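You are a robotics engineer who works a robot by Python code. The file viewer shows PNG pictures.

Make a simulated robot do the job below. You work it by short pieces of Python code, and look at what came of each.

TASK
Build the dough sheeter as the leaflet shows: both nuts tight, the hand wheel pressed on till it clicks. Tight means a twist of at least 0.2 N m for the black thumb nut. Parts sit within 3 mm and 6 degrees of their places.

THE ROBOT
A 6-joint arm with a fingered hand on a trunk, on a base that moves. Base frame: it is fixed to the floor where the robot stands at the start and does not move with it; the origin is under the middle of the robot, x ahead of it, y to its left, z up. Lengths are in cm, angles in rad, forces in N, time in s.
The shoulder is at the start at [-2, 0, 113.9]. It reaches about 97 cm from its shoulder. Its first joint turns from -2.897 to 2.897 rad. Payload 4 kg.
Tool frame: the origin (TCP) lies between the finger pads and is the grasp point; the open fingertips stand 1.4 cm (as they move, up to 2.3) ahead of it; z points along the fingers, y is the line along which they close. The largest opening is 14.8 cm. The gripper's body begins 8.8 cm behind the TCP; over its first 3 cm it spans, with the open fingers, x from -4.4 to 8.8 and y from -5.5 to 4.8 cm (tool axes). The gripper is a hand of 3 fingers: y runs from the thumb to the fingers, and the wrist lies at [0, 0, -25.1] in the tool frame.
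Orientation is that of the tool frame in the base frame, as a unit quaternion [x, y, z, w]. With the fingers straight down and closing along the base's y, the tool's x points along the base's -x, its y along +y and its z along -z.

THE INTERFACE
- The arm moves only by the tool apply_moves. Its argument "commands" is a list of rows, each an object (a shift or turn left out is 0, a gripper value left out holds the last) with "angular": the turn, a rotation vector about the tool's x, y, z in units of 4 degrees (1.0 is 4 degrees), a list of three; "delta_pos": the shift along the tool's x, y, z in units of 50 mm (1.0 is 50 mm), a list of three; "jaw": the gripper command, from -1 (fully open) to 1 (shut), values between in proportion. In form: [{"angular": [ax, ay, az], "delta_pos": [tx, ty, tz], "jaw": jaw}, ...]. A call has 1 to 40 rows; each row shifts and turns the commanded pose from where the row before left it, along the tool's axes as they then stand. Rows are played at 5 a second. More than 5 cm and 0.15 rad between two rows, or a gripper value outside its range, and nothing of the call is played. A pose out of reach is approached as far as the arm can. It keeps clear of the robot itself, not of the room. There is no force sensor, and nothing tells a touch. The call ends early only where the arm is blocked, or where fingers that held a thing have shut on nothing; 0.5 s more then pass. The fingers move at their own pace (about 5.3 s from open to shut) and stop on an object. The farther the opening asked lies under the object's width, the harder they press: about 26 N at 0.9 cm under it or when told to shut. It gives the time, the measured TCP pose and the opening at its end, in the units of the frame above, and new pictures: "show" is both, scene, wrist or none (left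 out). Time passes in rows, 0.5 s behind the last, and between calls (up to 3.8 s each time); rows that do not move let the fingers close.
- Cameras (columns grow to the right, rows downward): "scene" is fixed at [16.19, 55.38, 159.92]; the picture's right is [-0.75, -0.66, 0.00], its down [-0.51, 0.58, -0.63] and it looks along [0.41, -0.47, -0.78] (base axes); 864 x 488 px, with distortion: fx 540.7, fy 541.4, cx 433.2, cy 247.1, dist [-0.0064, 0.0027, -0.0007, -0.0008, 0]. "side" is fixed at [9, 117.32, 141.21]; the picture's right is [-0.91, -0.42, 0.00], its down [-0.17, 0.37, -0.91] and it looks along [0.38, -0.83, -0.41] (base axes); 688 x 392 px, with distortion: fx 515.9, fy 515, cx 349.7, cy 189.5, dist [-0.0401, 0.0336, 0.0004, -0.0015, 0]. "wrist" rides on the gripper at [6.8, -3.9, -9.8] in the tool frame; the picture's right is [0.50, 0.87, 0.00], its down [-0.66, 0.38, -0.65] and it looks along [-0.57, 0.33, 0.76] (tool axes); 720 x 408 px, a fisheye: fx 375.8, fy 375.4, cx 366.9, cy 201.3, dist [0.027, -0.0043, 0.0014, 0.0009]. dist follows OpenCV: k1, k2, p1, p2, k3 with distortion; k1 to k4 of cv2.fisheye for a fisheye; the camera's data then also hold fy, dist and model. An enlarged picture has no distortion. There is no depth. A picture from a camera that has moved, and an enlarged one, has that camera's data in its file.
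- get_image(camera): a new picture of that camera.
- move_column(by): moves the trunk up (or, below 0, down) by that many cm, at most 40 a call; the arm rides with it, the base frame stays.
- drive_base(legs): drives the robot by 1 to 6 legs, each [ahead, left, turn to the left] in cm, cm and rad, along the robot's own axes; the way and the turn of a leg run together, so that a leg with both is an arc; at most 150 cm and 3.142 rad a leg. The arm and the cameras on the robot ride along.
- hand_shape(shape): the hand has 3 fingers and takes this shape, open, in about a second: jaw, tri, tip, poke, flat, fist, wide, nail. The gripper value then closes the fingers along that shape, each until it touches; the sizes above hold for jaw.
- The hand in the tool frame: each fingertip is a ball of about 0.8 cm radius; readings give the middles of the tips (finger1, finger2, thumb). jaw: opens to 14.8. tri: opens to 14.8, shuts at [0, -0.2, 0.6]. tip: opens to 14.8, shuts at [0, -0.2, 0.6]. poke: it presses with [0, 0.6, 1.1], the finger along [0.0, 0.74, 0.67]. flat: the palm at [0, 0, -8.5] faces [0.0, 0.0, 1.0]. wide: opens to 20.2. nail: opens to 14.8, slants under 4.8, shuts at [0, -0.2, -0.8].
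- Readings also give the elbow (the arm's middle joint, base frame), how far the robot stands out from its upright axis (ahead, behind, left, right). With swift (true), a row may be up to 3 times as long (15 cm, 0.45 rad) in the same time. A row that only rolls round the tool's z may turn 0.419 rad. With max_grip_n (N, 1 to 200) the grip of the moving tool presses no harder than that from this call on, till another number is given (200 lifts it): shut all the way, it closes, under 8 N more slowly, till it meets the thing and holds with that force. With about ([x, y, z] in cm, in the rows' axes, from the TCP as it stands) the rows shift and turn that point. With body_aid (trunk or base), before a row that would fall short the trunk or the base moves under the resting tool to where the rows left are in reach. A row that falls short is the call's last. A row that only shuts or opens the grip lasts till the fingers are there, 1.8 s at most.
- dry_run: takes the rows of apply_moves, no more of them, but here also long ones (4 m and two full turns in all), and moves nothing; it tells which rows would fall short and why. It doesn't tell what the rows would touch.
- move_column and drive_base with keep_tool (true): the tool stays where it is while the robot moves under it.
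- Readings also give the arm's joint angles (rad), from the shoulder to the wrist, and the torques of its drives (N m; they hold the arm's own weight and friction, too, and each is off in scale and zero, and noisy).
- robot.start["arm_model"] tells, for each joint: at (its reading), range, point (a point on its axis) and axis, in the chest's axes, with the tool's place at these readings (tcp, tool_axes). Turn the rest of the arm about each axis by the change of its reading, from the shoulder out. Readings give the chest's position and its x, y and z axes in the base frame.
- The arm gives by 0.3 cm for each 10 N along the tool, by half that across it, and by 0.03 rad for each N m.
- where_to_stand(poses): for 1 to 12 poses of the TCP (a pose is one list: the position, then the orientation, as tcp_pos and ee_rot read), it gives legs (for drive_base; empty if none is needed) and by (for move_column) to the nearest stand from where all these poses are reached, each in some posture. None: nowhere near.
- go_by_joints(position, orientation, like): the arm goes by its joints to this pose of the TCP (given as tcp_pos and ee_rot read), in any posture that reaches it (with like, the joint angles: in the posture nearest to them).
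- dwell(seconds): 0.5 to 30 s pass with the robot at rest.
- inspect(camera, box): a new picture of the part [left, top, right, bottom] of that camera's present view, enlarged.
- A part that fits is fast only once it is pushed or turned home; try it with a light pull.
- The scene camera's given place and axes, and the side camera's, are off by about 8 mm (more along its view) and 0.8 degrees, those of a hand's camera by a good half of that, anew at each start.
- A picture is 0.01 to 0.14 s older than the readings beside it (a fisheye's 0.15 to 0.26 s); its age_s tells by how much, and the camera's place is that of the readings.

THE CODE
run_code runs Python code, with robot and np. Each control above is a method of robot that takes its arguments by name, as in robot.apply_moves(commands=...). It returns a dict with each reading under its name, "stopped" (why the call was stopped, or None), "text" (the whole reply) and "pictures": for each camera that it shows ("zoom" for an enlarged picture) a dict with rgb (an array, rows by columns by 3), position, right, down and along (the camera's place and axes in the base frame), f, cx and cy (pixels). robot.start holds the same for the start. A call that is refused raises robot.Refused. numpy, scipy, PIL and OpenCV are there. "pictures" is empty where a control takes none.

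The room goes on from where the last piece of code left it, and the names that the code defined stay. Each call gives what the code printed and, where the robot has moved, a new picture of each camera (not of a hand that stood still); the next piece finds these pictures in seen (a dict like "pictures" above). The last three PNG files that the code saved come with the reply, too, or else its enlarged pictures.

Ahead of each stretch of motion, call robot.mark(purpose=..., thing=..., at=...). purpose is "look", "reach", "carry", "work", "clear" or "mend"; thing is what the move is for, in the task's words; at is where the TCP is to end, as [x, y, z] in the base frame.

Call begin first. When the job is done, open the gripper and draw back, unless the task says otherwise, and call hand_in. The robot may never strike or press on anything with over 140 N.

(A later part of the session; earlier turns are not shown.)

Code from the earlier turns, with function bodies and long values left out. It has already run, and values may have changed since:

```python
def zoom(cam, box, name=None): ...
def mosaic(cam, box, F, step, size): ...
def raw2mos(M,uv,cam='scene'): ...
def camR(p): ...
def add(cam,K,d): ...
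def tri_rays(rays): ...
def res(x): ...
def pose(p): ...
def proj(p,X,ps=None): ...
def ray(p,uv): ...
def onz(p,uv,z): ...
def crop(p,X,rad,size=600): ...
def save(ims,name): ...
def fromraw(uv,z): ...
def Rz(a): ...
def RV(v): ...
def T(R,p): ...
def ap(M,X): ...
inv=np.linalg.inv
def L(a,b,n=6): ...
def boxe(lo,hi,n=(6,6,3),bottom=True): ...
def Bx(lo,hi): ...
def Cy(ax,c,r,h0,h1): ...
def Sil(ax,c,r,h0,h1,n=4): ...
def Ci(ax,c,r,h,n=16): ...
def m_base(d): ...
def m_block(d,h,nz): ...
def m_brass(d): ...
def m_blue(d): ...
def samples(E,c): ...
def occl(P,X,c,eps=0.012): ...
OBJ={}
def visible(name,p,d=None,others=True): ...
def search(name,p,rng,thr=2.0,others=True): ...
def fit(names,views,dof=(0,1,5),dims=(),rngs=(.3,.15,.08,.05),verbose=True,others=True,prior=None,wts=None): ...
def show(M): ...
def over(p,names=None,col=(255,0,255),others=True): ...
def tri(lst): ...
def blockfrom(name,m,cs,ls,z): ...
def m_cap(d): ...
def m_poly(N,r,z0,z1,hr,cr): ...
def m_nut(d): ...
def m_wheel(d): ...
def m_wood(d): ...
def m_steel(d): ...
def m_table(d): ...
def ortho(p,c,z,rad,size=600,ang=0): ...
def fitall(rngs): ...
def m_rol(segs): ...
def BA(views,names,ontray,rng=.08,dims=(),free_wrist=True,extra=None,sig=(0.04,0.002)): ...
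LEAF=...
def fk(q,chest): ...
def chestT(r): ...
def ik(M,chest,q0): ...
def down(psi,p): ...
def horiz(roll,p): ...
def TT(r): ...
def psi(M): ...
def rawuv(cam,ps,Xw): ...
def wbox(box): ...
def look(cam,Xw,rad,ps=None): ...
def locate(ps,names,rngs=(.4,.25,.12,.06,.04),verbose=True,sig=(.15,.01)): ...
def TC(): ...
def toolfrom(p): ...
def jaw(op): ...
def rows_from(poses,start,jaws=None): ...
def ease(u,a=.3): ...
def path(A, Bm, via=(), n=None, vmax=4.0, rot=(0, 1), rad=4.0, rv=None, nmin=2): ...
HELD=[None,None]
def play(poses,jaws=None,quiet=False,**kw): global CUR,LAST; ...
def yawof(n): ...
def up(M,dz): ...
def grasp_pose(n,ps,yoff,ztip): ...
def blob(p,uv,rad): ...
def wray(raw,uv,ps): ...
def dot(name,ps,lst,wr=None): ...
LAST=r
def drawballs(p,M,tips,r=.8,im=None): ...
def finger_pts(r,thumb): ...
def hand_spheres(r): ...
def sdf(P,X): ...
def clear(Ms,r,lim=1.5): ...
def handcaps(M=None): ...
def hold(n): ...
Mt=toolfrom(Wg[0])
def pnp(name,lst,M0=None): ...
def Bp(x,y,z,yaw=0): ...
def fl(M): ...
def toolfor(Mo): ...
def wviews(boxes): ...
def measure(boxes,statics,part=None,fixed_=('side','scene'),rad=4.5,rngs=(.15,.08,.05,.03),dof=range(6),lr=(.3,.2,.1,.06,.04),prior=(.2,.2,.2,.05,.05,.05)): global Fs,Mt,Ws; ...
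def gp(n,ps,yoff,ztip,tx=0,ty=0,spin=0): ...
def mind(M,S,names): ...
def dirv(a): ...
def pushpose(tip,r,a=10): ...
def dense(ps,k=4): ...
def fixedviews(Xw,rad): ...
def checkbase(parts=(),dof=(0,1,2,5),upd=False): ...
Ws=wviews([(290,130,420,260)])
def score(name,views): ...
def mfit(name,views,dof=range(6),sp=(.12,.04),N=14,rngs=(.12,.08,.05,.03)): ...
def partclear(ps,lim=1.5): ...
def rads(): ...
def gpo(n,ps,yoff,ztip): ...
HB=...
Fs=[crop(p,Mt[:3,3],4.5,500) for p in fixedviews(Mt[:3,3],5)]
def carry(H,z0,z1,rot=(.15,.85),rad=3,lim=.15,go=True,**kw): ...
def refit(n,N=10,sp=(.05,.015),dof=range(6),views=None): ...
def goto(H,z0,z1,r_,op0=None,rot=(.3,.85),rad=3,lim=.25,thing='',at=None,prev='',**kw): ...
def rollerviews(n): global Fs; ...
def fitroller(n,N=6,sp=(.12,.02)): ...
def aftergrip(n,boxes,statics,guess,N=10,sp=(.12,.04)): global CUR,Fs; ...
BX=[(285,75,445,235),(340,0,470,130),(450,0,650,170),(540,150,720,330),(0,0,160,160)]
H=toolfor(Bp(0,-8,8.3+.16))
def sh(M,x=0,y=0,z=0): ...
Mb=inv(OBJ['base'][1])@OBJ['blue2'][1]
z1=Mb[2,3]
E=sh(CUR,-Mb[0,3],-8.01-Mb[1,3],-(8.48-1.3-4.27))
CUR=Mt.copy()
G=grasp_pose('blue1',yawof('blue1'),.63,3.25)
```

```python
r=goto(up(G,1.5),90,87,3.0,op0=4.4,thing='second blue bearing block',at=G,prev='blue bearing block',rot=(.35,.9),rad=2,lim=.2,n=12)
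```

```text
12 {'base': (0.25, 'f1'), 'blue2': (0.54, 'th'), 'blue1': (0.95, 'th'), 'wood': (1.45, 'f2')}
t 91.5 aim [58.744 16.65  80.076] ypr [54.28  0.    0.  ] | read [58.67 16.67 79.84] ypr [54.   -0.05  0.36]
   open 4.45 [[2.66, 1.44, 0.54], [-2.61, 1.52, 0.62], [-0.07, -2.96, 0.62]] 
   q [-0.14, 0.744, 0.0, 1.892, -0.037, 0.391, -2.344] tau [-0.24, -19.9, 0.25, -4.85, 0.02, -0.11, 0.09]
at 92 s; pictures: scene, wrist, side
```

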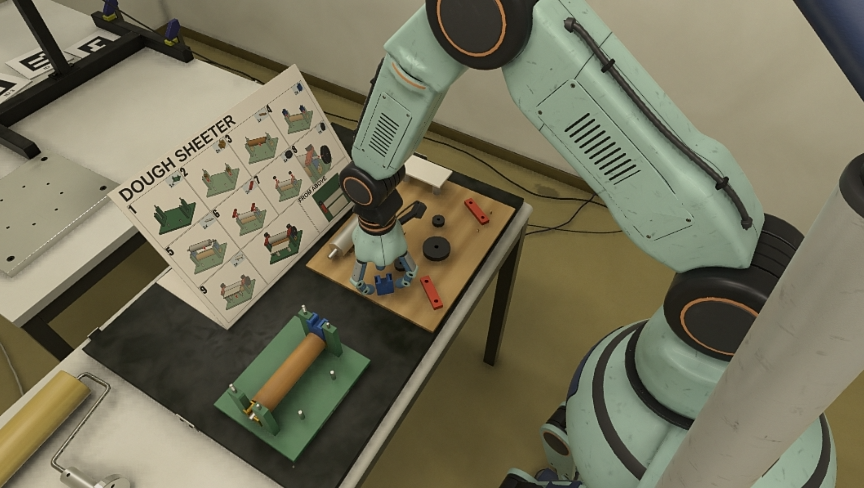

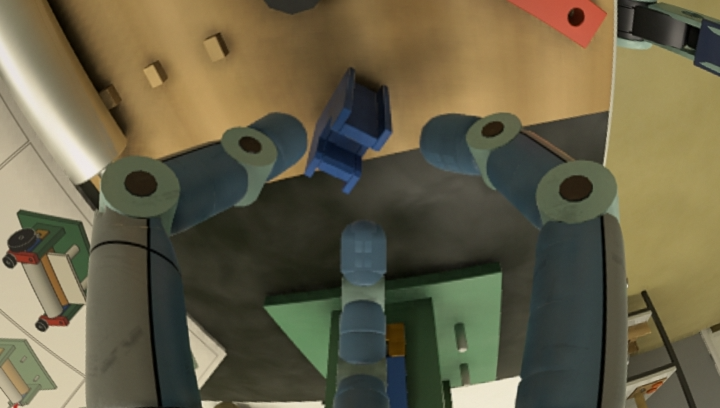

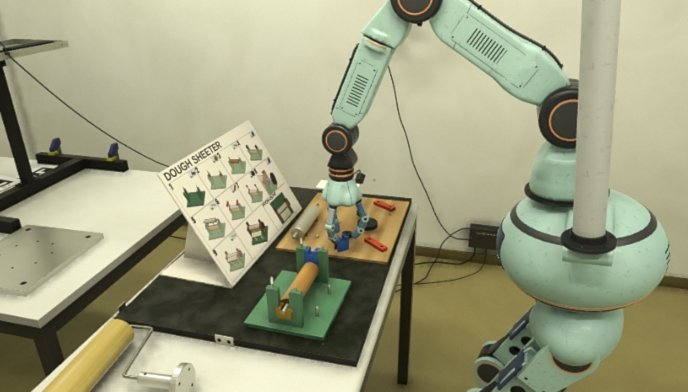

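```python
vs=checkbase(['blue2','wood'])
BU=[(285,60,435,210),(0,20,170,190),(490,0,620,120),(250,260,390,400),(390,250,540,400),(235,0,345,110)]
ST=['blue1','steel','cap1','base','nut1']
measure(BU,ST)
CUR=Mt.copy();ps=path(CUR,G,via=[G[:3,3]+[0,0,.9]],n=3)
r=play(ps+[G,G])
measure(BU,ST)
e=inv(G)@Mt;print(show(e));CUR=Mt.copy()
if abs(e[0,3])>.05 or abs(e[1,3])>.12: r=play([G,G,G,G,G],[None,None,1,1,1],max_grip_n=15)
else: r=play([CUR]*3,1,max_grip_n=15)
aftergrip('blue1',[(285,75,445,235)]+BU[1:],ST[1:],HB@T(Rz(np.pi),[0,0,-1.5]))
```

```text
base [57.753 39.637 75.089] ypr [8.88 0.   0.  ] [('scene', 81, 0.009), ('side', 118, 0.008), ('scene', 113, 0.007), ('side', 147, 0.01)]
base moved [ 0.008 -0.009  0.   ] ypr [0.01 0.   0.  ]
blue2 [59.015 31.719 79.425] ypr [9.65 0.   0.  ] [('scene', 80, 0.003), ('side', 73, 0.011)]
   blue2 in base [ 0.025 -8.017  4.336] ypr [0.76 0.   0.  ]
wood [57.663 39.647 78.792] ypr [9.07 0.   0.  ] [('scene', 30, 0.003), ('side', 27, 0.002), ('scene', 50, 0.004), ('side', 58, 0.004)]
   wood in base [-0.087  0.024  3.703] ypr [0.19 0.   0.  ]
locate dt [-0.061  0.169 -0.221] dr [-0.016  0.077 -0.106] [('blue1', 97, 0.004), ('steel', 27, 0.006), ('cap1', 32, 0.005), ('base', 10, 0.014), ('base', 66, 0.004), ('blue1', 10, 0.015), ('nut1', 15, 0.002)]
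tool [58.685 16.815 79.851] ypr [54.17  0.06  0.05] minus aim [-0.059  0.165 -0.225]
t 92.6 aim [58.744 16.65  78.576] ypr [54.28  0.    0.  ] | read [58.9  16.52 78.71] ypr [54.   -0.21  0.15]
   open 4.45 [[2.66, 1.44, 0.54], [-2.61, 1.52, 0.62], [-0.07, -2.96, 0.62]] 
   q [-0.136, 0.771, 0.0, 1.883, -0.037, 0.372, -2.346] tau [-0.33, -20.24, 0.2, -4.54, 0.05, -0.05, 0.07]
locate dt [ 0.003 -0.005  0.106] dr [ 0.028  0.02  -0.169] [('blue1', 90, 0.005), ('steel', 28, 0.003), ('cap1', 36, 0.004), ('base', 9, 0.012), ('base', 50, 0.005), ('blue1', 3, 0.011), ('nut1', 25, 0.002)]
tool [58.767 16.646 78.685] ypr [54.11 -0.01  0.03] minus aim [ 0.023 -0.003  0.109]
[-0.01  -0.02  -0.109] ypr [ 0.17 -0.01 -0.03]
t 94.4 aim [58.767 16.646 78.685] ypr [54.11 -0.01  0.03] | read [58.82 16.47 78.67] ypr [54.   -0.16  0.31]
   open 2.09 [[0.68, 0.74, 0.05], [-0.49, 0.7, 0.11], [-0.09, -1.57, 0.52]] 
   q [-0.136, 0.773, 0.0, 1.883, -0.037, 0.372, -2.346] tau [-0.15, -19.77, -0.25, -4.83, 0.09, -0.09, 0.03]
locate dt [-0.003 -0.006 -0.06 ] dr [-0.     0.018  0.004] [('steel', 48, 0.004), ('cap1', 36, 0.004), ('base', 4, 0.003), ('base', 44, 0.004), ('nut1', 25, 0.004)]
tool [58.759 16.641 78.625] ypr [54.11  0.    0.05] minus aim [-0.007 -0.006 -0.06 ]
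scores [0.78 0.78 0.78 0.78 0.45 0.43]
blue1 [59.068 16.416 74.947] ypr [55.48 -0.19  8.08] [('wrist', 55, 0.007), ('scene', 41, 0.005), ('side', 34, 0.009)]
[[-0.64   1.637  3.435]
 [ 0.529  1.561  3.381]
 [ 0.074 -0.734  3.293]]
at 94 s; pictures: scene, wrist, side, a.png
```

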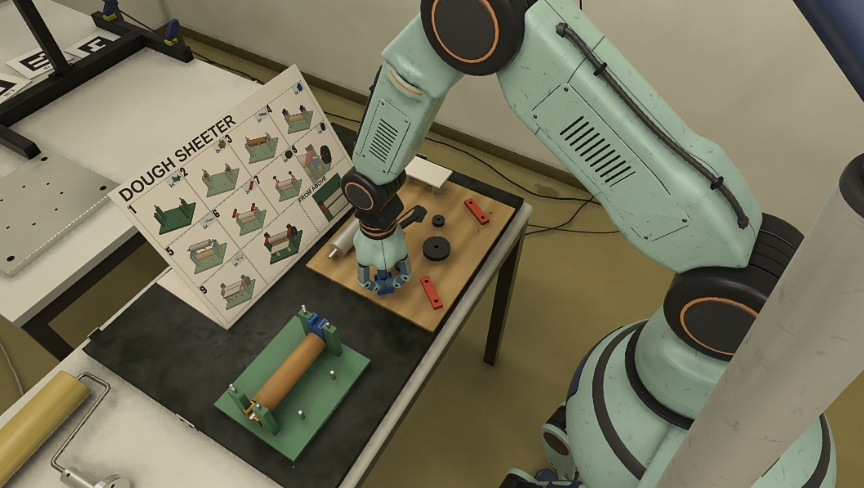

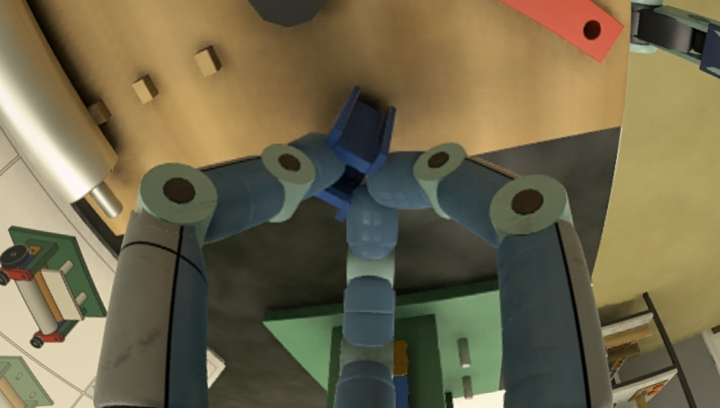

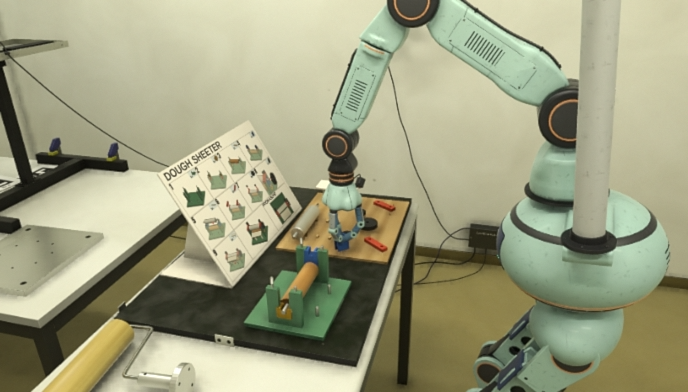

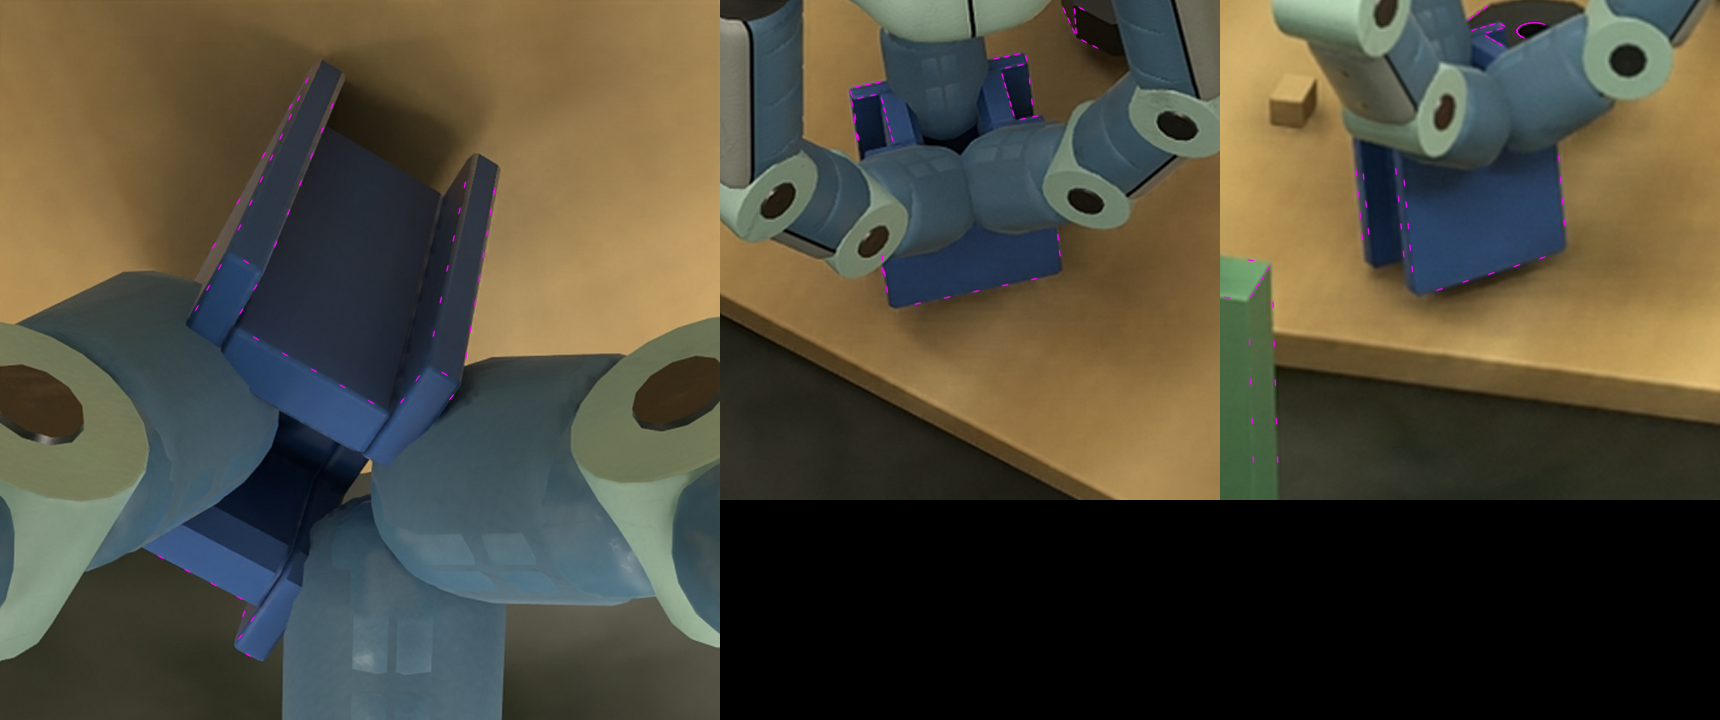

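```python
HELD[1]=HELD[1]@T(RV(np.radians([1,0,0])),[0,.04,-.03])
H=toolfor(Bp(0,8,8.3+.4));E=toolfor(Bp(0,8,4.3))
robot.mark(purpose='carry',thing='second blue bearing block',at=fl(E))
r=carry(H,91,91.5,rot=(.2,.8),rad=2.5,vmax=4)
BL=[(285,75,445,235),(340,0,470,130),(0,0,160,160),(130,40,290,200),(180,0,300,110)]
measure(BL,['base','brass1','blue2'],'blue1')
```

```text
17 hand {'base': (1.27, 'f2')} part {'base': (0.54, 63, 64)}
t 98.3 aim [56.39  48.459 87.392] ypr [ 7.5  -0.03 -9.04] | read [56.46 48.33 87.53] ypr [ 7.81  0.16 -9.07]
   open 2.08 [[0.66, 0.72, 0.1], [-0.49, 0.7, 0.11], [-0.09, -1.57, 0.52]] 
   q [-0.764, 0.869, 0.0, 1.346, -0.257, 0.951, -0.782] tau [-1.31, -23.56, 0.08, -7.0, -0.04, 0.04, 0.0]
locate dt [-0.095 -0.125  0.066] dr [-0.156  0.024  0.301] [('base', 18, 0.006), ('base', 54, 0.008), ('base', 32, 0.008), ('brass1', 7, 0.036), ('blue2', 74, 0.006)]
tool [56.274 48.341 87.446] ypr [ 7.8   0.01 -9.19] minus aim [-0.116 -0.118  0.055]
blue1 [56.38  47.405 83.947] ypr [ 8.31  0.46 -0.76] [('wrist', 55, 0.008), ('wrist', 23, 0.009), ('side', 27, 0.021), ('scene', 45, 0.007)]
in base frame [-0.15   7.878  8.857] ypr [-0.57  0.46 -0.76]
slip [-0.019 -0.013  0.1  ] ypr [-0.87  0.41 -0.61]
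at 98 s; pictures: scene, wrist, side, a.png
```

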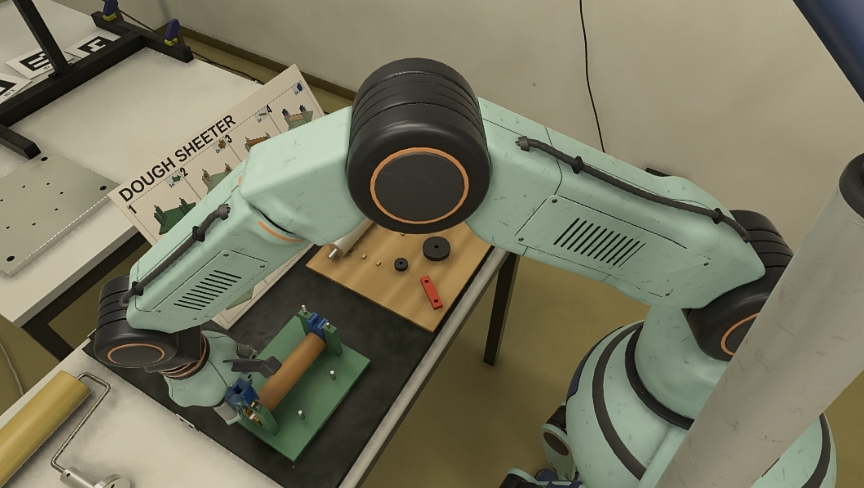

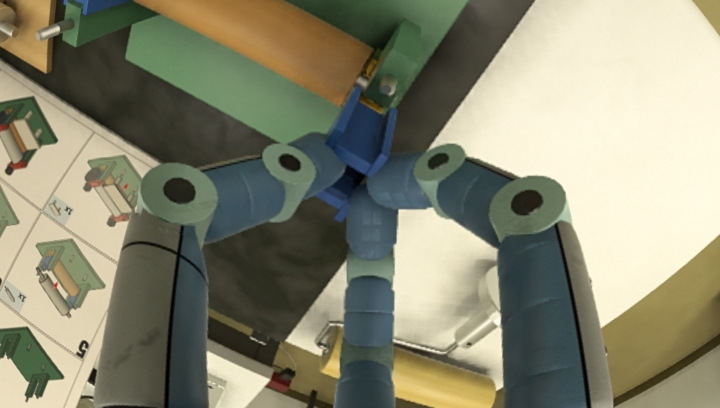

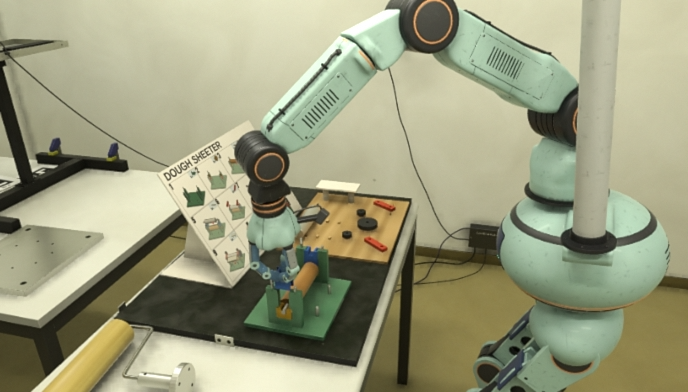

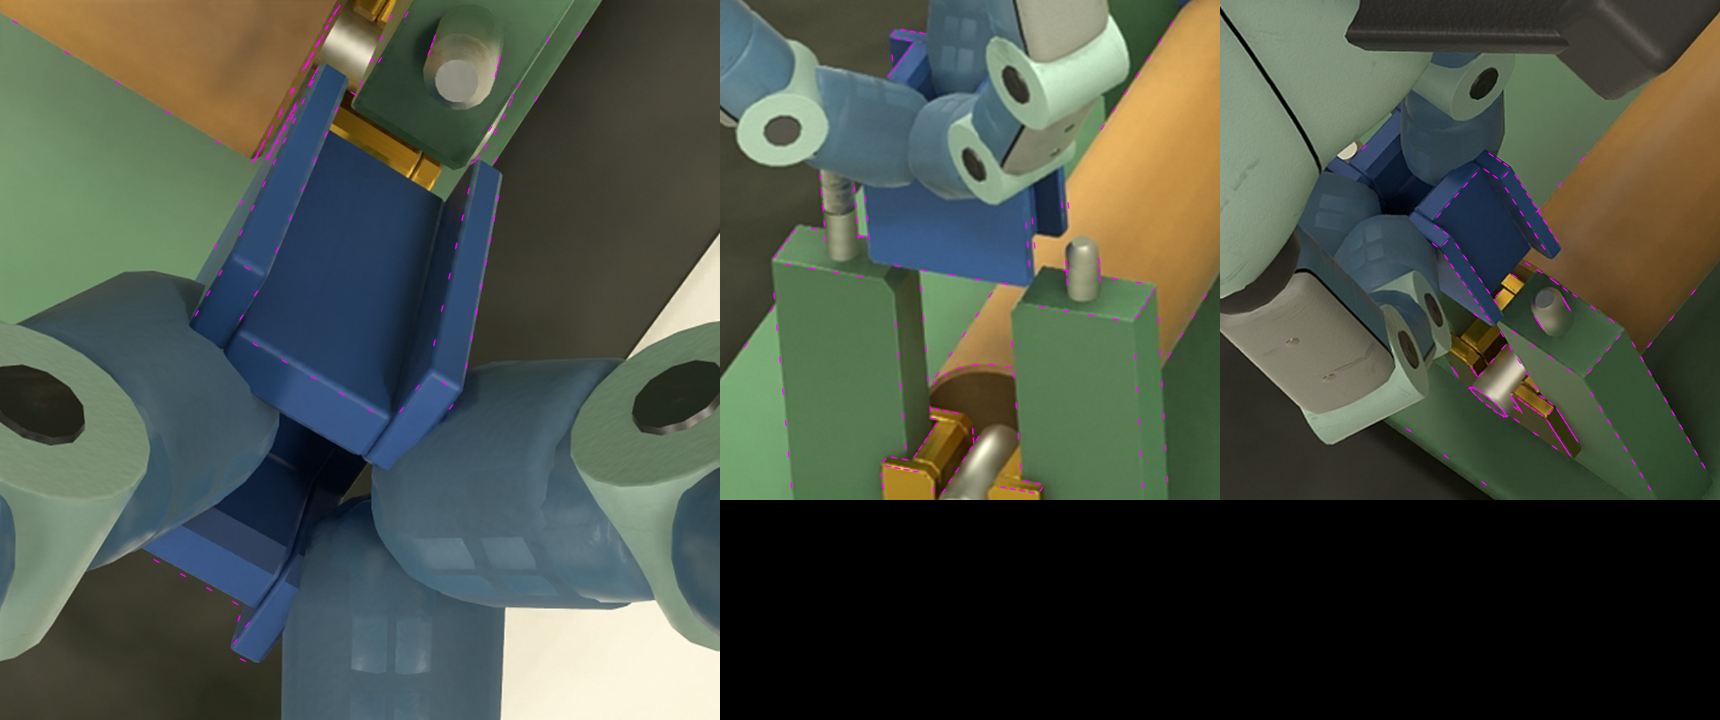

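```python
refit('blue1',N=8)
fit('wood',Ws[:2]+Fs,(0,1,2),rngs=(.1,.05),prior=(.1,.1,.1,.05,.05,.05));print(show(inv(OBJ['base'][1])@OBJ['wood'][1]))
CUR=Mt.copy();H=toolfor(Bp(-.02,8,8.3+.12))
r=play(path(CUR,H,n=2)+[H,H])
measure(BL,['base','brass1','blue2'],'blue1',rngs=(.05,.03))
```

```text
scores [0.75 0.75 0.75 0.75 0.75 0.75]
blue1 [56.404 47.418 83.95 ] ypr [ 8.46  0.19 -0.56] [('wrist', 51, 0.008), ('side', 27, 0.009), ('scene', 45, 0.008)]
in base [-0.124  7.887  8.861] ypr [-0.42  0.19 -0.56]
wood [57.685 39.599 78.76 ] ypr [9.07 0.   0.  ] [('wrist', 39, 0.002), ('wrist', 56, 0.002), ('side', 28, 0.005), ('scene', 28, 0.023)]
[-0.064 -0.036  3.671] ypr [0.2 0.  0. ]
t 99.2 aim [56.347 48.433 87.014] ypr [ 8.21 -0.17 -8.63] | read [56.53 48.41 87.01] ypr [ 7.83 -0.12 -8.4 ]
   open 2.08 [[0.66, 0.72, 0.1], [-0.49, 0.7, 0.11], [-0.09, -1.57, 0.52]] 
   q [-0.761, 0.874, 0.0, 1.349, -0.25, 0.932, -0.787] tau [-1.34, -23.15, 0.17, -6.95, -0.03, 0.04, 0.08]
locate dt [ 0.039  0.033 -0.002] dr [ 0.206 -0.006 -0.361] [('base', 17, 0.009), ('base', 54, 0.008), ('base', 31, 0.006), ('brass1', 6, 0.012), ('blue2', 70, 0.007)]
tool [56.408 48.461 87.025] ypr [ 7.85 -0.2  -8.43] minus aim [0.061 0.028 0.01 ]
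blue1 [56.524 47.572 83.458] ypr [ 8.26  0.52 -0.17] [('wrist', 54, 0.007), ('wrist', 23, 0.007), ('side', 26, 0.012), ('scene', 43, 0.011)]
in base frame [0.018 8.021 8.369] ypr [-0.61  0.52 -0.17]
slip [-0.023 -0.01  -0.058] ypr [-0.25  0.56 -0.37]
at 99 s; pictures: scene, wrist, side, a.png
```

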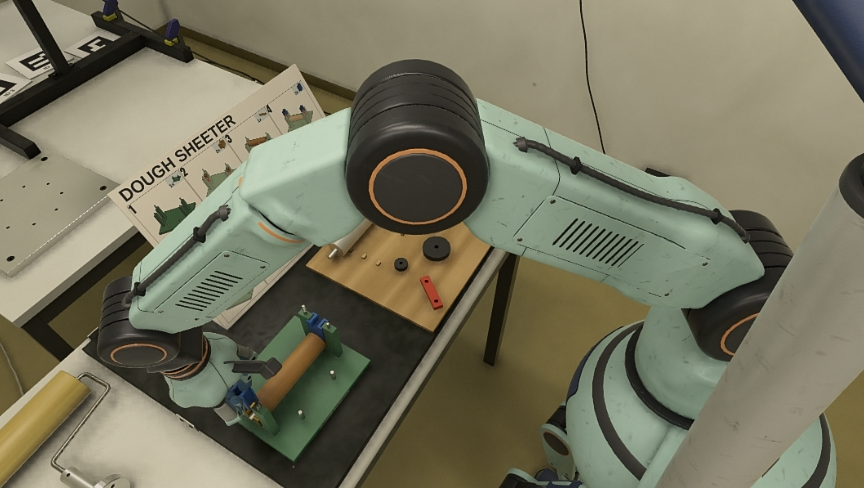

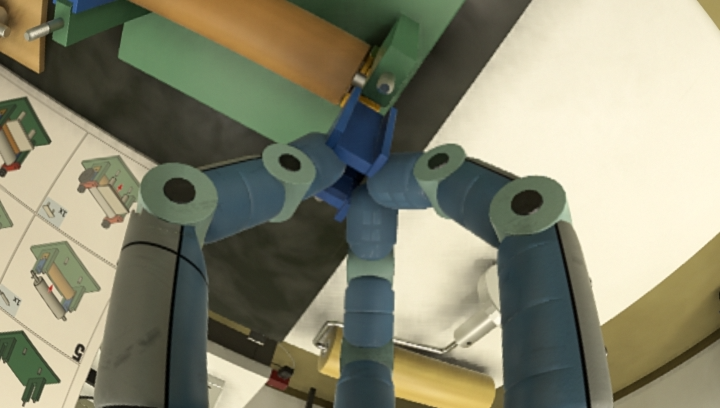

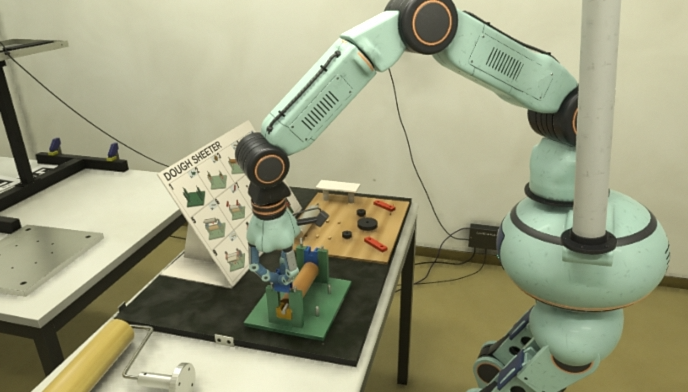

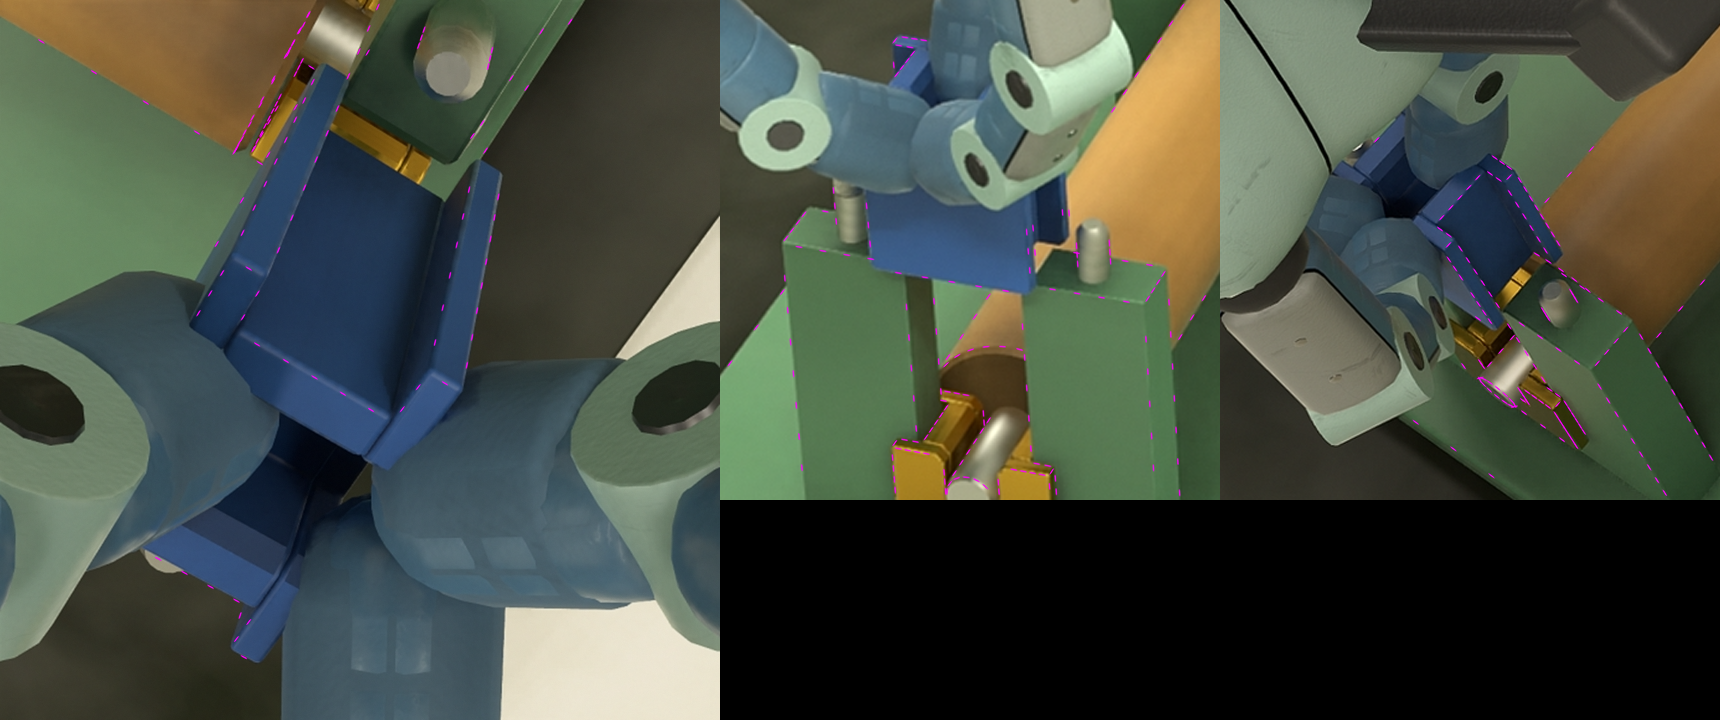

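```python
CUR=Mt.copy()
r=play([sh(CUR,0,-.015,-d) for d in (.06,.22,.45,.8,1.1,1.25,1.25)])
measure(BL,['base','brass1','blue2'],'blue1',rngs=(.1,.05,.03))
Mb=inv(OBJ['base'][1])@OBJ['blue1'][1];z1=Mb[2,3]
assert z1<7.35 and score('blue1',Ws[:1])>.45
E=sh(CUR,-Mb[0,3]*.5,(8.0-Mb[1,3])*.5,-(8.41-1.25-4.31))
r=play(path(CUR,E,n=7)+[E,E])
measure(BL,['base','brass1','blue2'],'blue1',rngs=(.1,.05,.03))
```

```text
t 100.7 aim [56.41  48.446 85.775] ypr [ 7.85 -0.2  -8.43] | read [56.56 48.47 85.76] ypr [ 7.83 -0.12 -8.4 ]
   open 2.08 [[0.66, 0.72, 0.1], [-0.49, 0.7, 0.11], [-0.09, -1.57, 0.52]] 
   q [-0.759, 0.895, 0.0, 1.347, -0.253, 0.913, -0.782] tau [-1.55, -22.9, -0.02, -6.67, -0.04, -0.01, 0.07]
locate dt [-0.017 -0.     0.105] dr [0.009 0.062 0.102] [('base', 21, 0.01), ('base', 53, 0.01), ('base', 31, 0.007), ('brass1', 6, 0.018), ('blue2', 68, 0.008)]
tool [56.376 48.459 85.873] ypr [ 7.95 -0.14 -8.41] minus aim [-0.034  0.013  0.099]
blue1 [56.493 47.571 82.288] ypr [ 8.52  0.27 -0.13] [('wrist', 54, 0.008), ('wrist', 23, 0.007), ('side', 24, 0.025), ('scene', 41, 0.008)]
in base frame [-0.013  8.024  7.199] ypr [-0.35  0.27 -0.13]
slip [ 0.003 -0.001 -0.019] ypr [ 0.16 -0.31  0.02]
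t 103.2 aim [56.418 48.435 82.925] ypr [ 7.85 -0.2  -8.43] | read [56.4  48.34 82.96] ypr [ 7.83 -0.12 -8.4 ]
   open 2.07 [[0.66, 0.72, 0.1], [-0.49, 0.7, 0.11], [-0.09, -1.57, 0.52]] 
   q [-0.756, 0.946, 0.0, 1.339, -0.262, 0.873, -0.771] tau [-1.26, -19.75, 0.14, -5.92, 0.02, -0.16, 0.07]
locate dt [-0.105 -0.072  0.096] dr [0.021 0.12  0.127] [('base', 38, 0.003), ('base', 42, 0.007), ('base', 23, 0.005), ('brass1', 6, 0.03), ('blue2', 49, 0.011)]
tool [56.285 48.382 83.008] ypr [ 7.98 -0.08 -8.39] minus aim [-0.134 -0.054  0.083]
blue1 [56.496 47.507 79.418] ypr [ 8.36 -0.86 -0.18] [('wrist', 37, 0.013), ('wrist', 17, 0.013), ('side', 24, 0.008), ('scene', 23, 0.013)]
in base frame [-0.02   7.961  4.329] ypr [-0.52 -0.86 -0.18]
slip [ 0.099 -0.001 -0.003] ypr [-0.19 -1.18 -0.07]
at 103 s; pictures: scene, wrist, side, a.png
```

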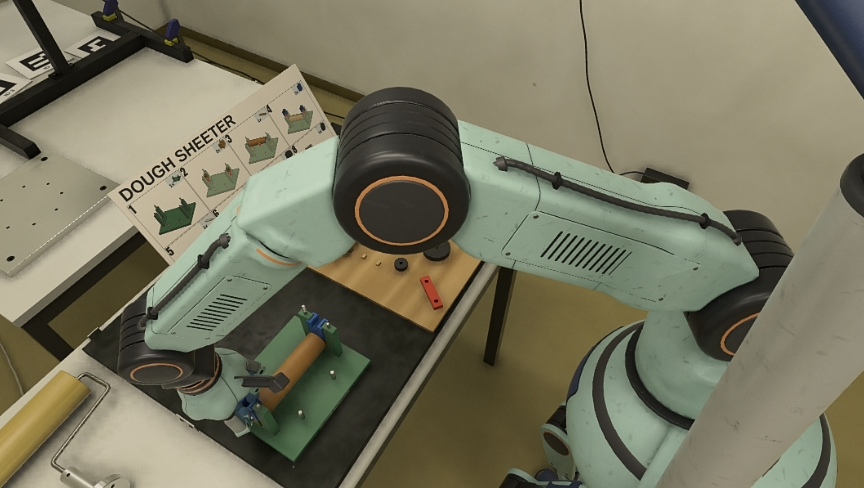

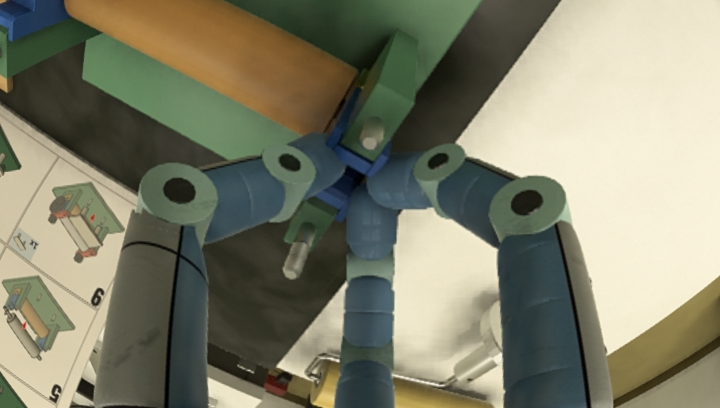

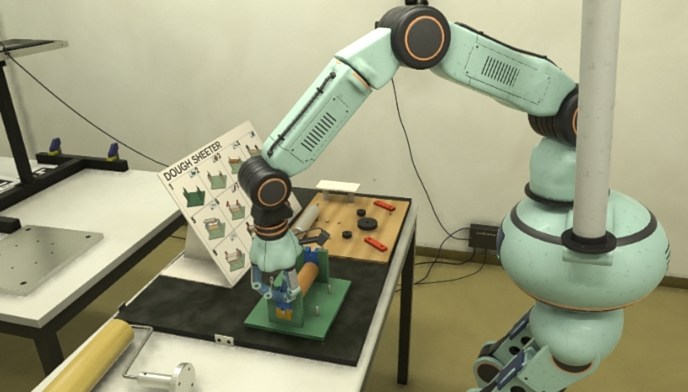

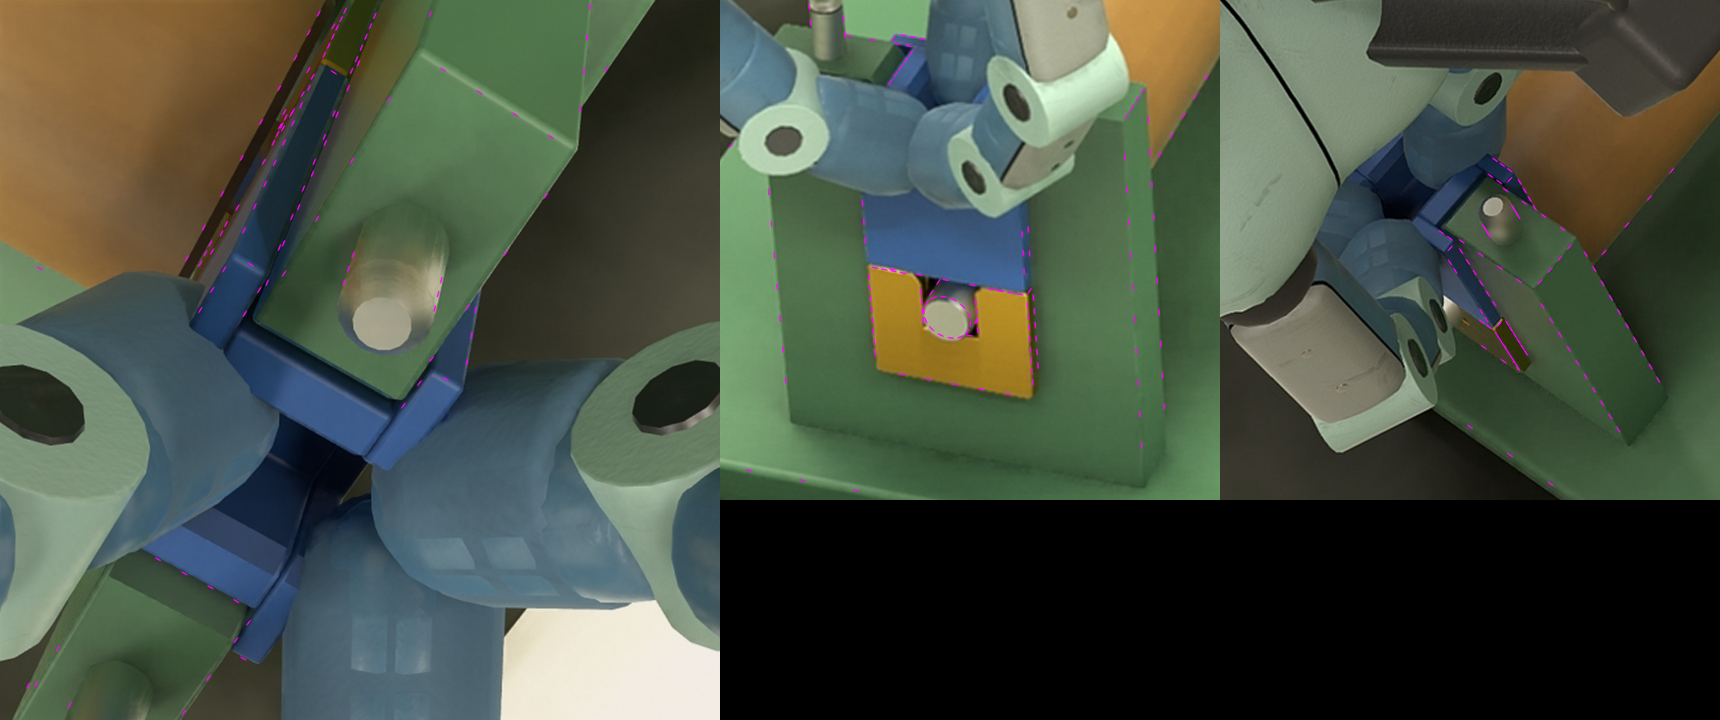

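```python
CUR=sh(Mt,.05,0,-.05);HELD[:]=[None,None];OBJ['blue1'][1]=Bp(-.02,7.97,4.32)
l0,l1=fromraw((369,191),74.3),fromraw((228,330),74.3);lt=(LEAF[0]+LEAF[1])/2;lb=(l0+l1)/2
ey=(l1-l0)/np.linalg.norm(l1-l0);ex=lt-lb;ex-=ey*(ex@ey);hl=np.linalg.norm(ex);ex/=hl
OBJ['leaflet']=[lambda d:([Bx([-.3,-22,-1],[hl+.3,22,.1])],[L([0,-21,0],[0,21,0],30)]),T(np.c_[ex,ey,np.cross(ex,ey)],lb)];print(l0,l1,hl)
G=grasp_pose('steel',yawof('steel')-90,1.4,1.5)@T(np.eye(3),[-.1,0,0]);print(psi(G),clear([up(G,z) for z in (0,1,2,3)],4.55))
r=goto(up(G,2.6),91,89,4.55,op0=4.2,thing='steel roller',at=G,prev='second blue bearing block',rot=(.22,.85),lim=.2)
```

```text
[80.343 -0.673 74.3  ] [74.719 40.774 74.3  ] 30.193800310722875
[74.672  9.791 76.826] ypr [-79.88   0.     0.  ] {'steel': (0.55, 'th')}
21 {'steel': (1.29, 'th')}
t 109.2 aim [74.672  9.791 79.426] ypr [-79.88   0.     0.  ] | read [74.77  9.79 79.39] ypr [-80.18   0.15   0.18]
   open 7.48 [[3.91, 2.3, 0.57], [-3.89, 2.32, 0.54], [-0.05, -4.63, 0.61]] 
   q [0.003, 1.026, 0.0, 1.206, 0.005, 0.789, -0.182] tau [1.05, -24.12, 0.08, -7.15, 0.08, 0.05, -0.01]
at 109 s; pictures: scene, wrist, side
```

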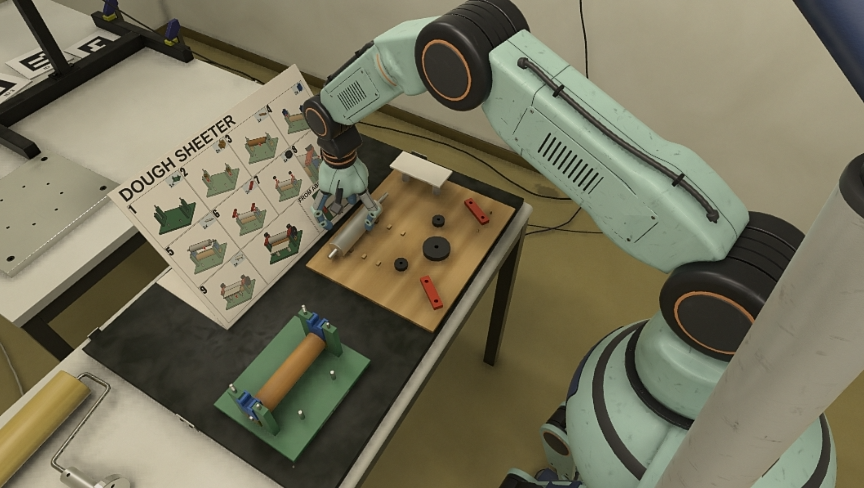

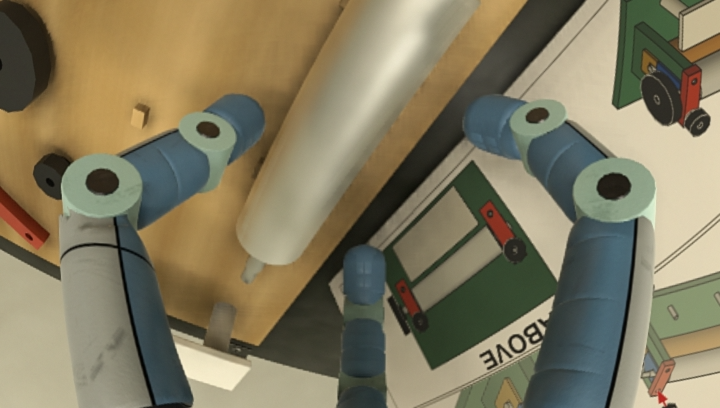

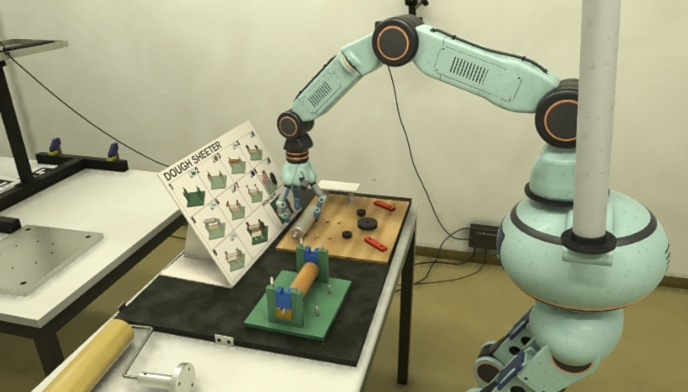

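```python
vs=checkbase(['blue1','blue2'])
BS=[(210,0,510,300),(0,0,120,120),(0,140,120,260),(160,285,280,405)]
measure(BS,['steel','wheel','nut2','cap2','table'],lr=(.45,.3,.2,.1,.05))
CUR=Mt.copy();ps=path(CUR,G,via=[G[:3,3]+[0,0,1.5]],n=4);c=clear(dense(ps),4.55,3);print(c);assert min(v[0] for v in c.values())>.3
r=play(ps+[G,G,G,G],[None]*5+[1,1,1],max_grip_n=18)
measure([(200,0,530,330)]+BS[1:],['wheel','nut2','cap2','table'])
OBJ['steel'][1]=T(OBJ['steel'][1][:3,:3],ap(Mt,[0,-1.43,-0.1]));fitroller('steel')
```

```text
base [57.753 39.637 75.089] ypr [8.89 0.   0.  ] [('scene', 81, 0.009), ('side', 117, 0.008), ('scene', 98, 0.007), ('side', 130, 0.011)]
base moved [ 0.008 -0.009  0.   ] ypr [0.01 0.   0.  ]
blue1 [56.475 47.489 79.437] ypr [8.96 0.   0.  ] [('side', 34, 0.003), ('scene', 85, 0.007), ('side', 76, 0.004)]
   blue1 in base [-0.05   7.955  4.348] ypr [0.07 0.   0.  ]
blue2 [59.016 31.719 79.424] ypr [9.65 0.   0.  ] [('scene', 80, 0.003), ('side', 73, 0.01)]
   blue2 in base [ 0.025 -8.018  4.335] ypr [0.76 0.   0.  ]
locate dt [-0.027  0.151 -0.108] dr [ 0.19  -0.02  -0.174] [('steel', 57, 0.004), ('wheel', 70, 0.004), ('nut2', 9, 0.002), ('nut2', 58, 0.003), ('cap2', 42, 0.004), ('table', 48, 0.009)]
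tool [74.63   9.96  79.299] ypr [-80.06   0.18   0.05] minus aim [-0.042  0.169 -0.127]
{'steel': (0.54, 'th'), 'leaflet': (1.59, 'f2')}
t 114.6 aim [74.672  9.791 76.826] ypr [-79.88   0.     0.  ] | read [74.7   9.56 76.86] ypr [-79.54   0.03  -0.32]
   open 3.63 [[0.18, 0.73, 0.46], [-0.98, 0.66, 0.2], [-0.05, -3.75, 0.58]] 
   q [0.005, 1.077, 0.0, 1.178, -0.002, 0.773, -0.187] tau [0.5, -26.41, -0.16, -7.42, 0.09, 0.02, 0.04]
locate dt [-0.042 -0.024  0.064] dr [-0.096  0.351  0.322] [('table', 6, 0.003), ('wheel', 34, 0.004), ('wheel', 3, 0.003), ('nut2', 84, 0.004), ('cap2', 33, 0.007), ('table', 31, 0.003)]
tool [74.605  9.778 76.869] ypr [-79.56  -0.03  -0.36] minus aim [-0.067 -0.013  0.044]
scores [0.52 0.25 0.25 0.25 0.25 0.24]
steel [73.061  9.241 76.781] ypr [ 7.08 -0.79 -0.92] [('wrist', 64, 0.016), ('scene', 35, 0.012), ('scene', 75, 0.02), ('side', 27, 0.007), ('side', 78, 0.015)]
world [73.061  9.241 76.781] ypr [ 7.07  0.   -0.92] in base [ 10.444 -32.403   1.692] ypr [-1.81  0.   -0.92]
[[ 2.314  0.571 -0.367]
 [ 2.314 -0.595 -0.125]
 [-2.146  0.079 -0.467]]
at 115 s; pictures: scene, wrist, side, h.png, a.png
```

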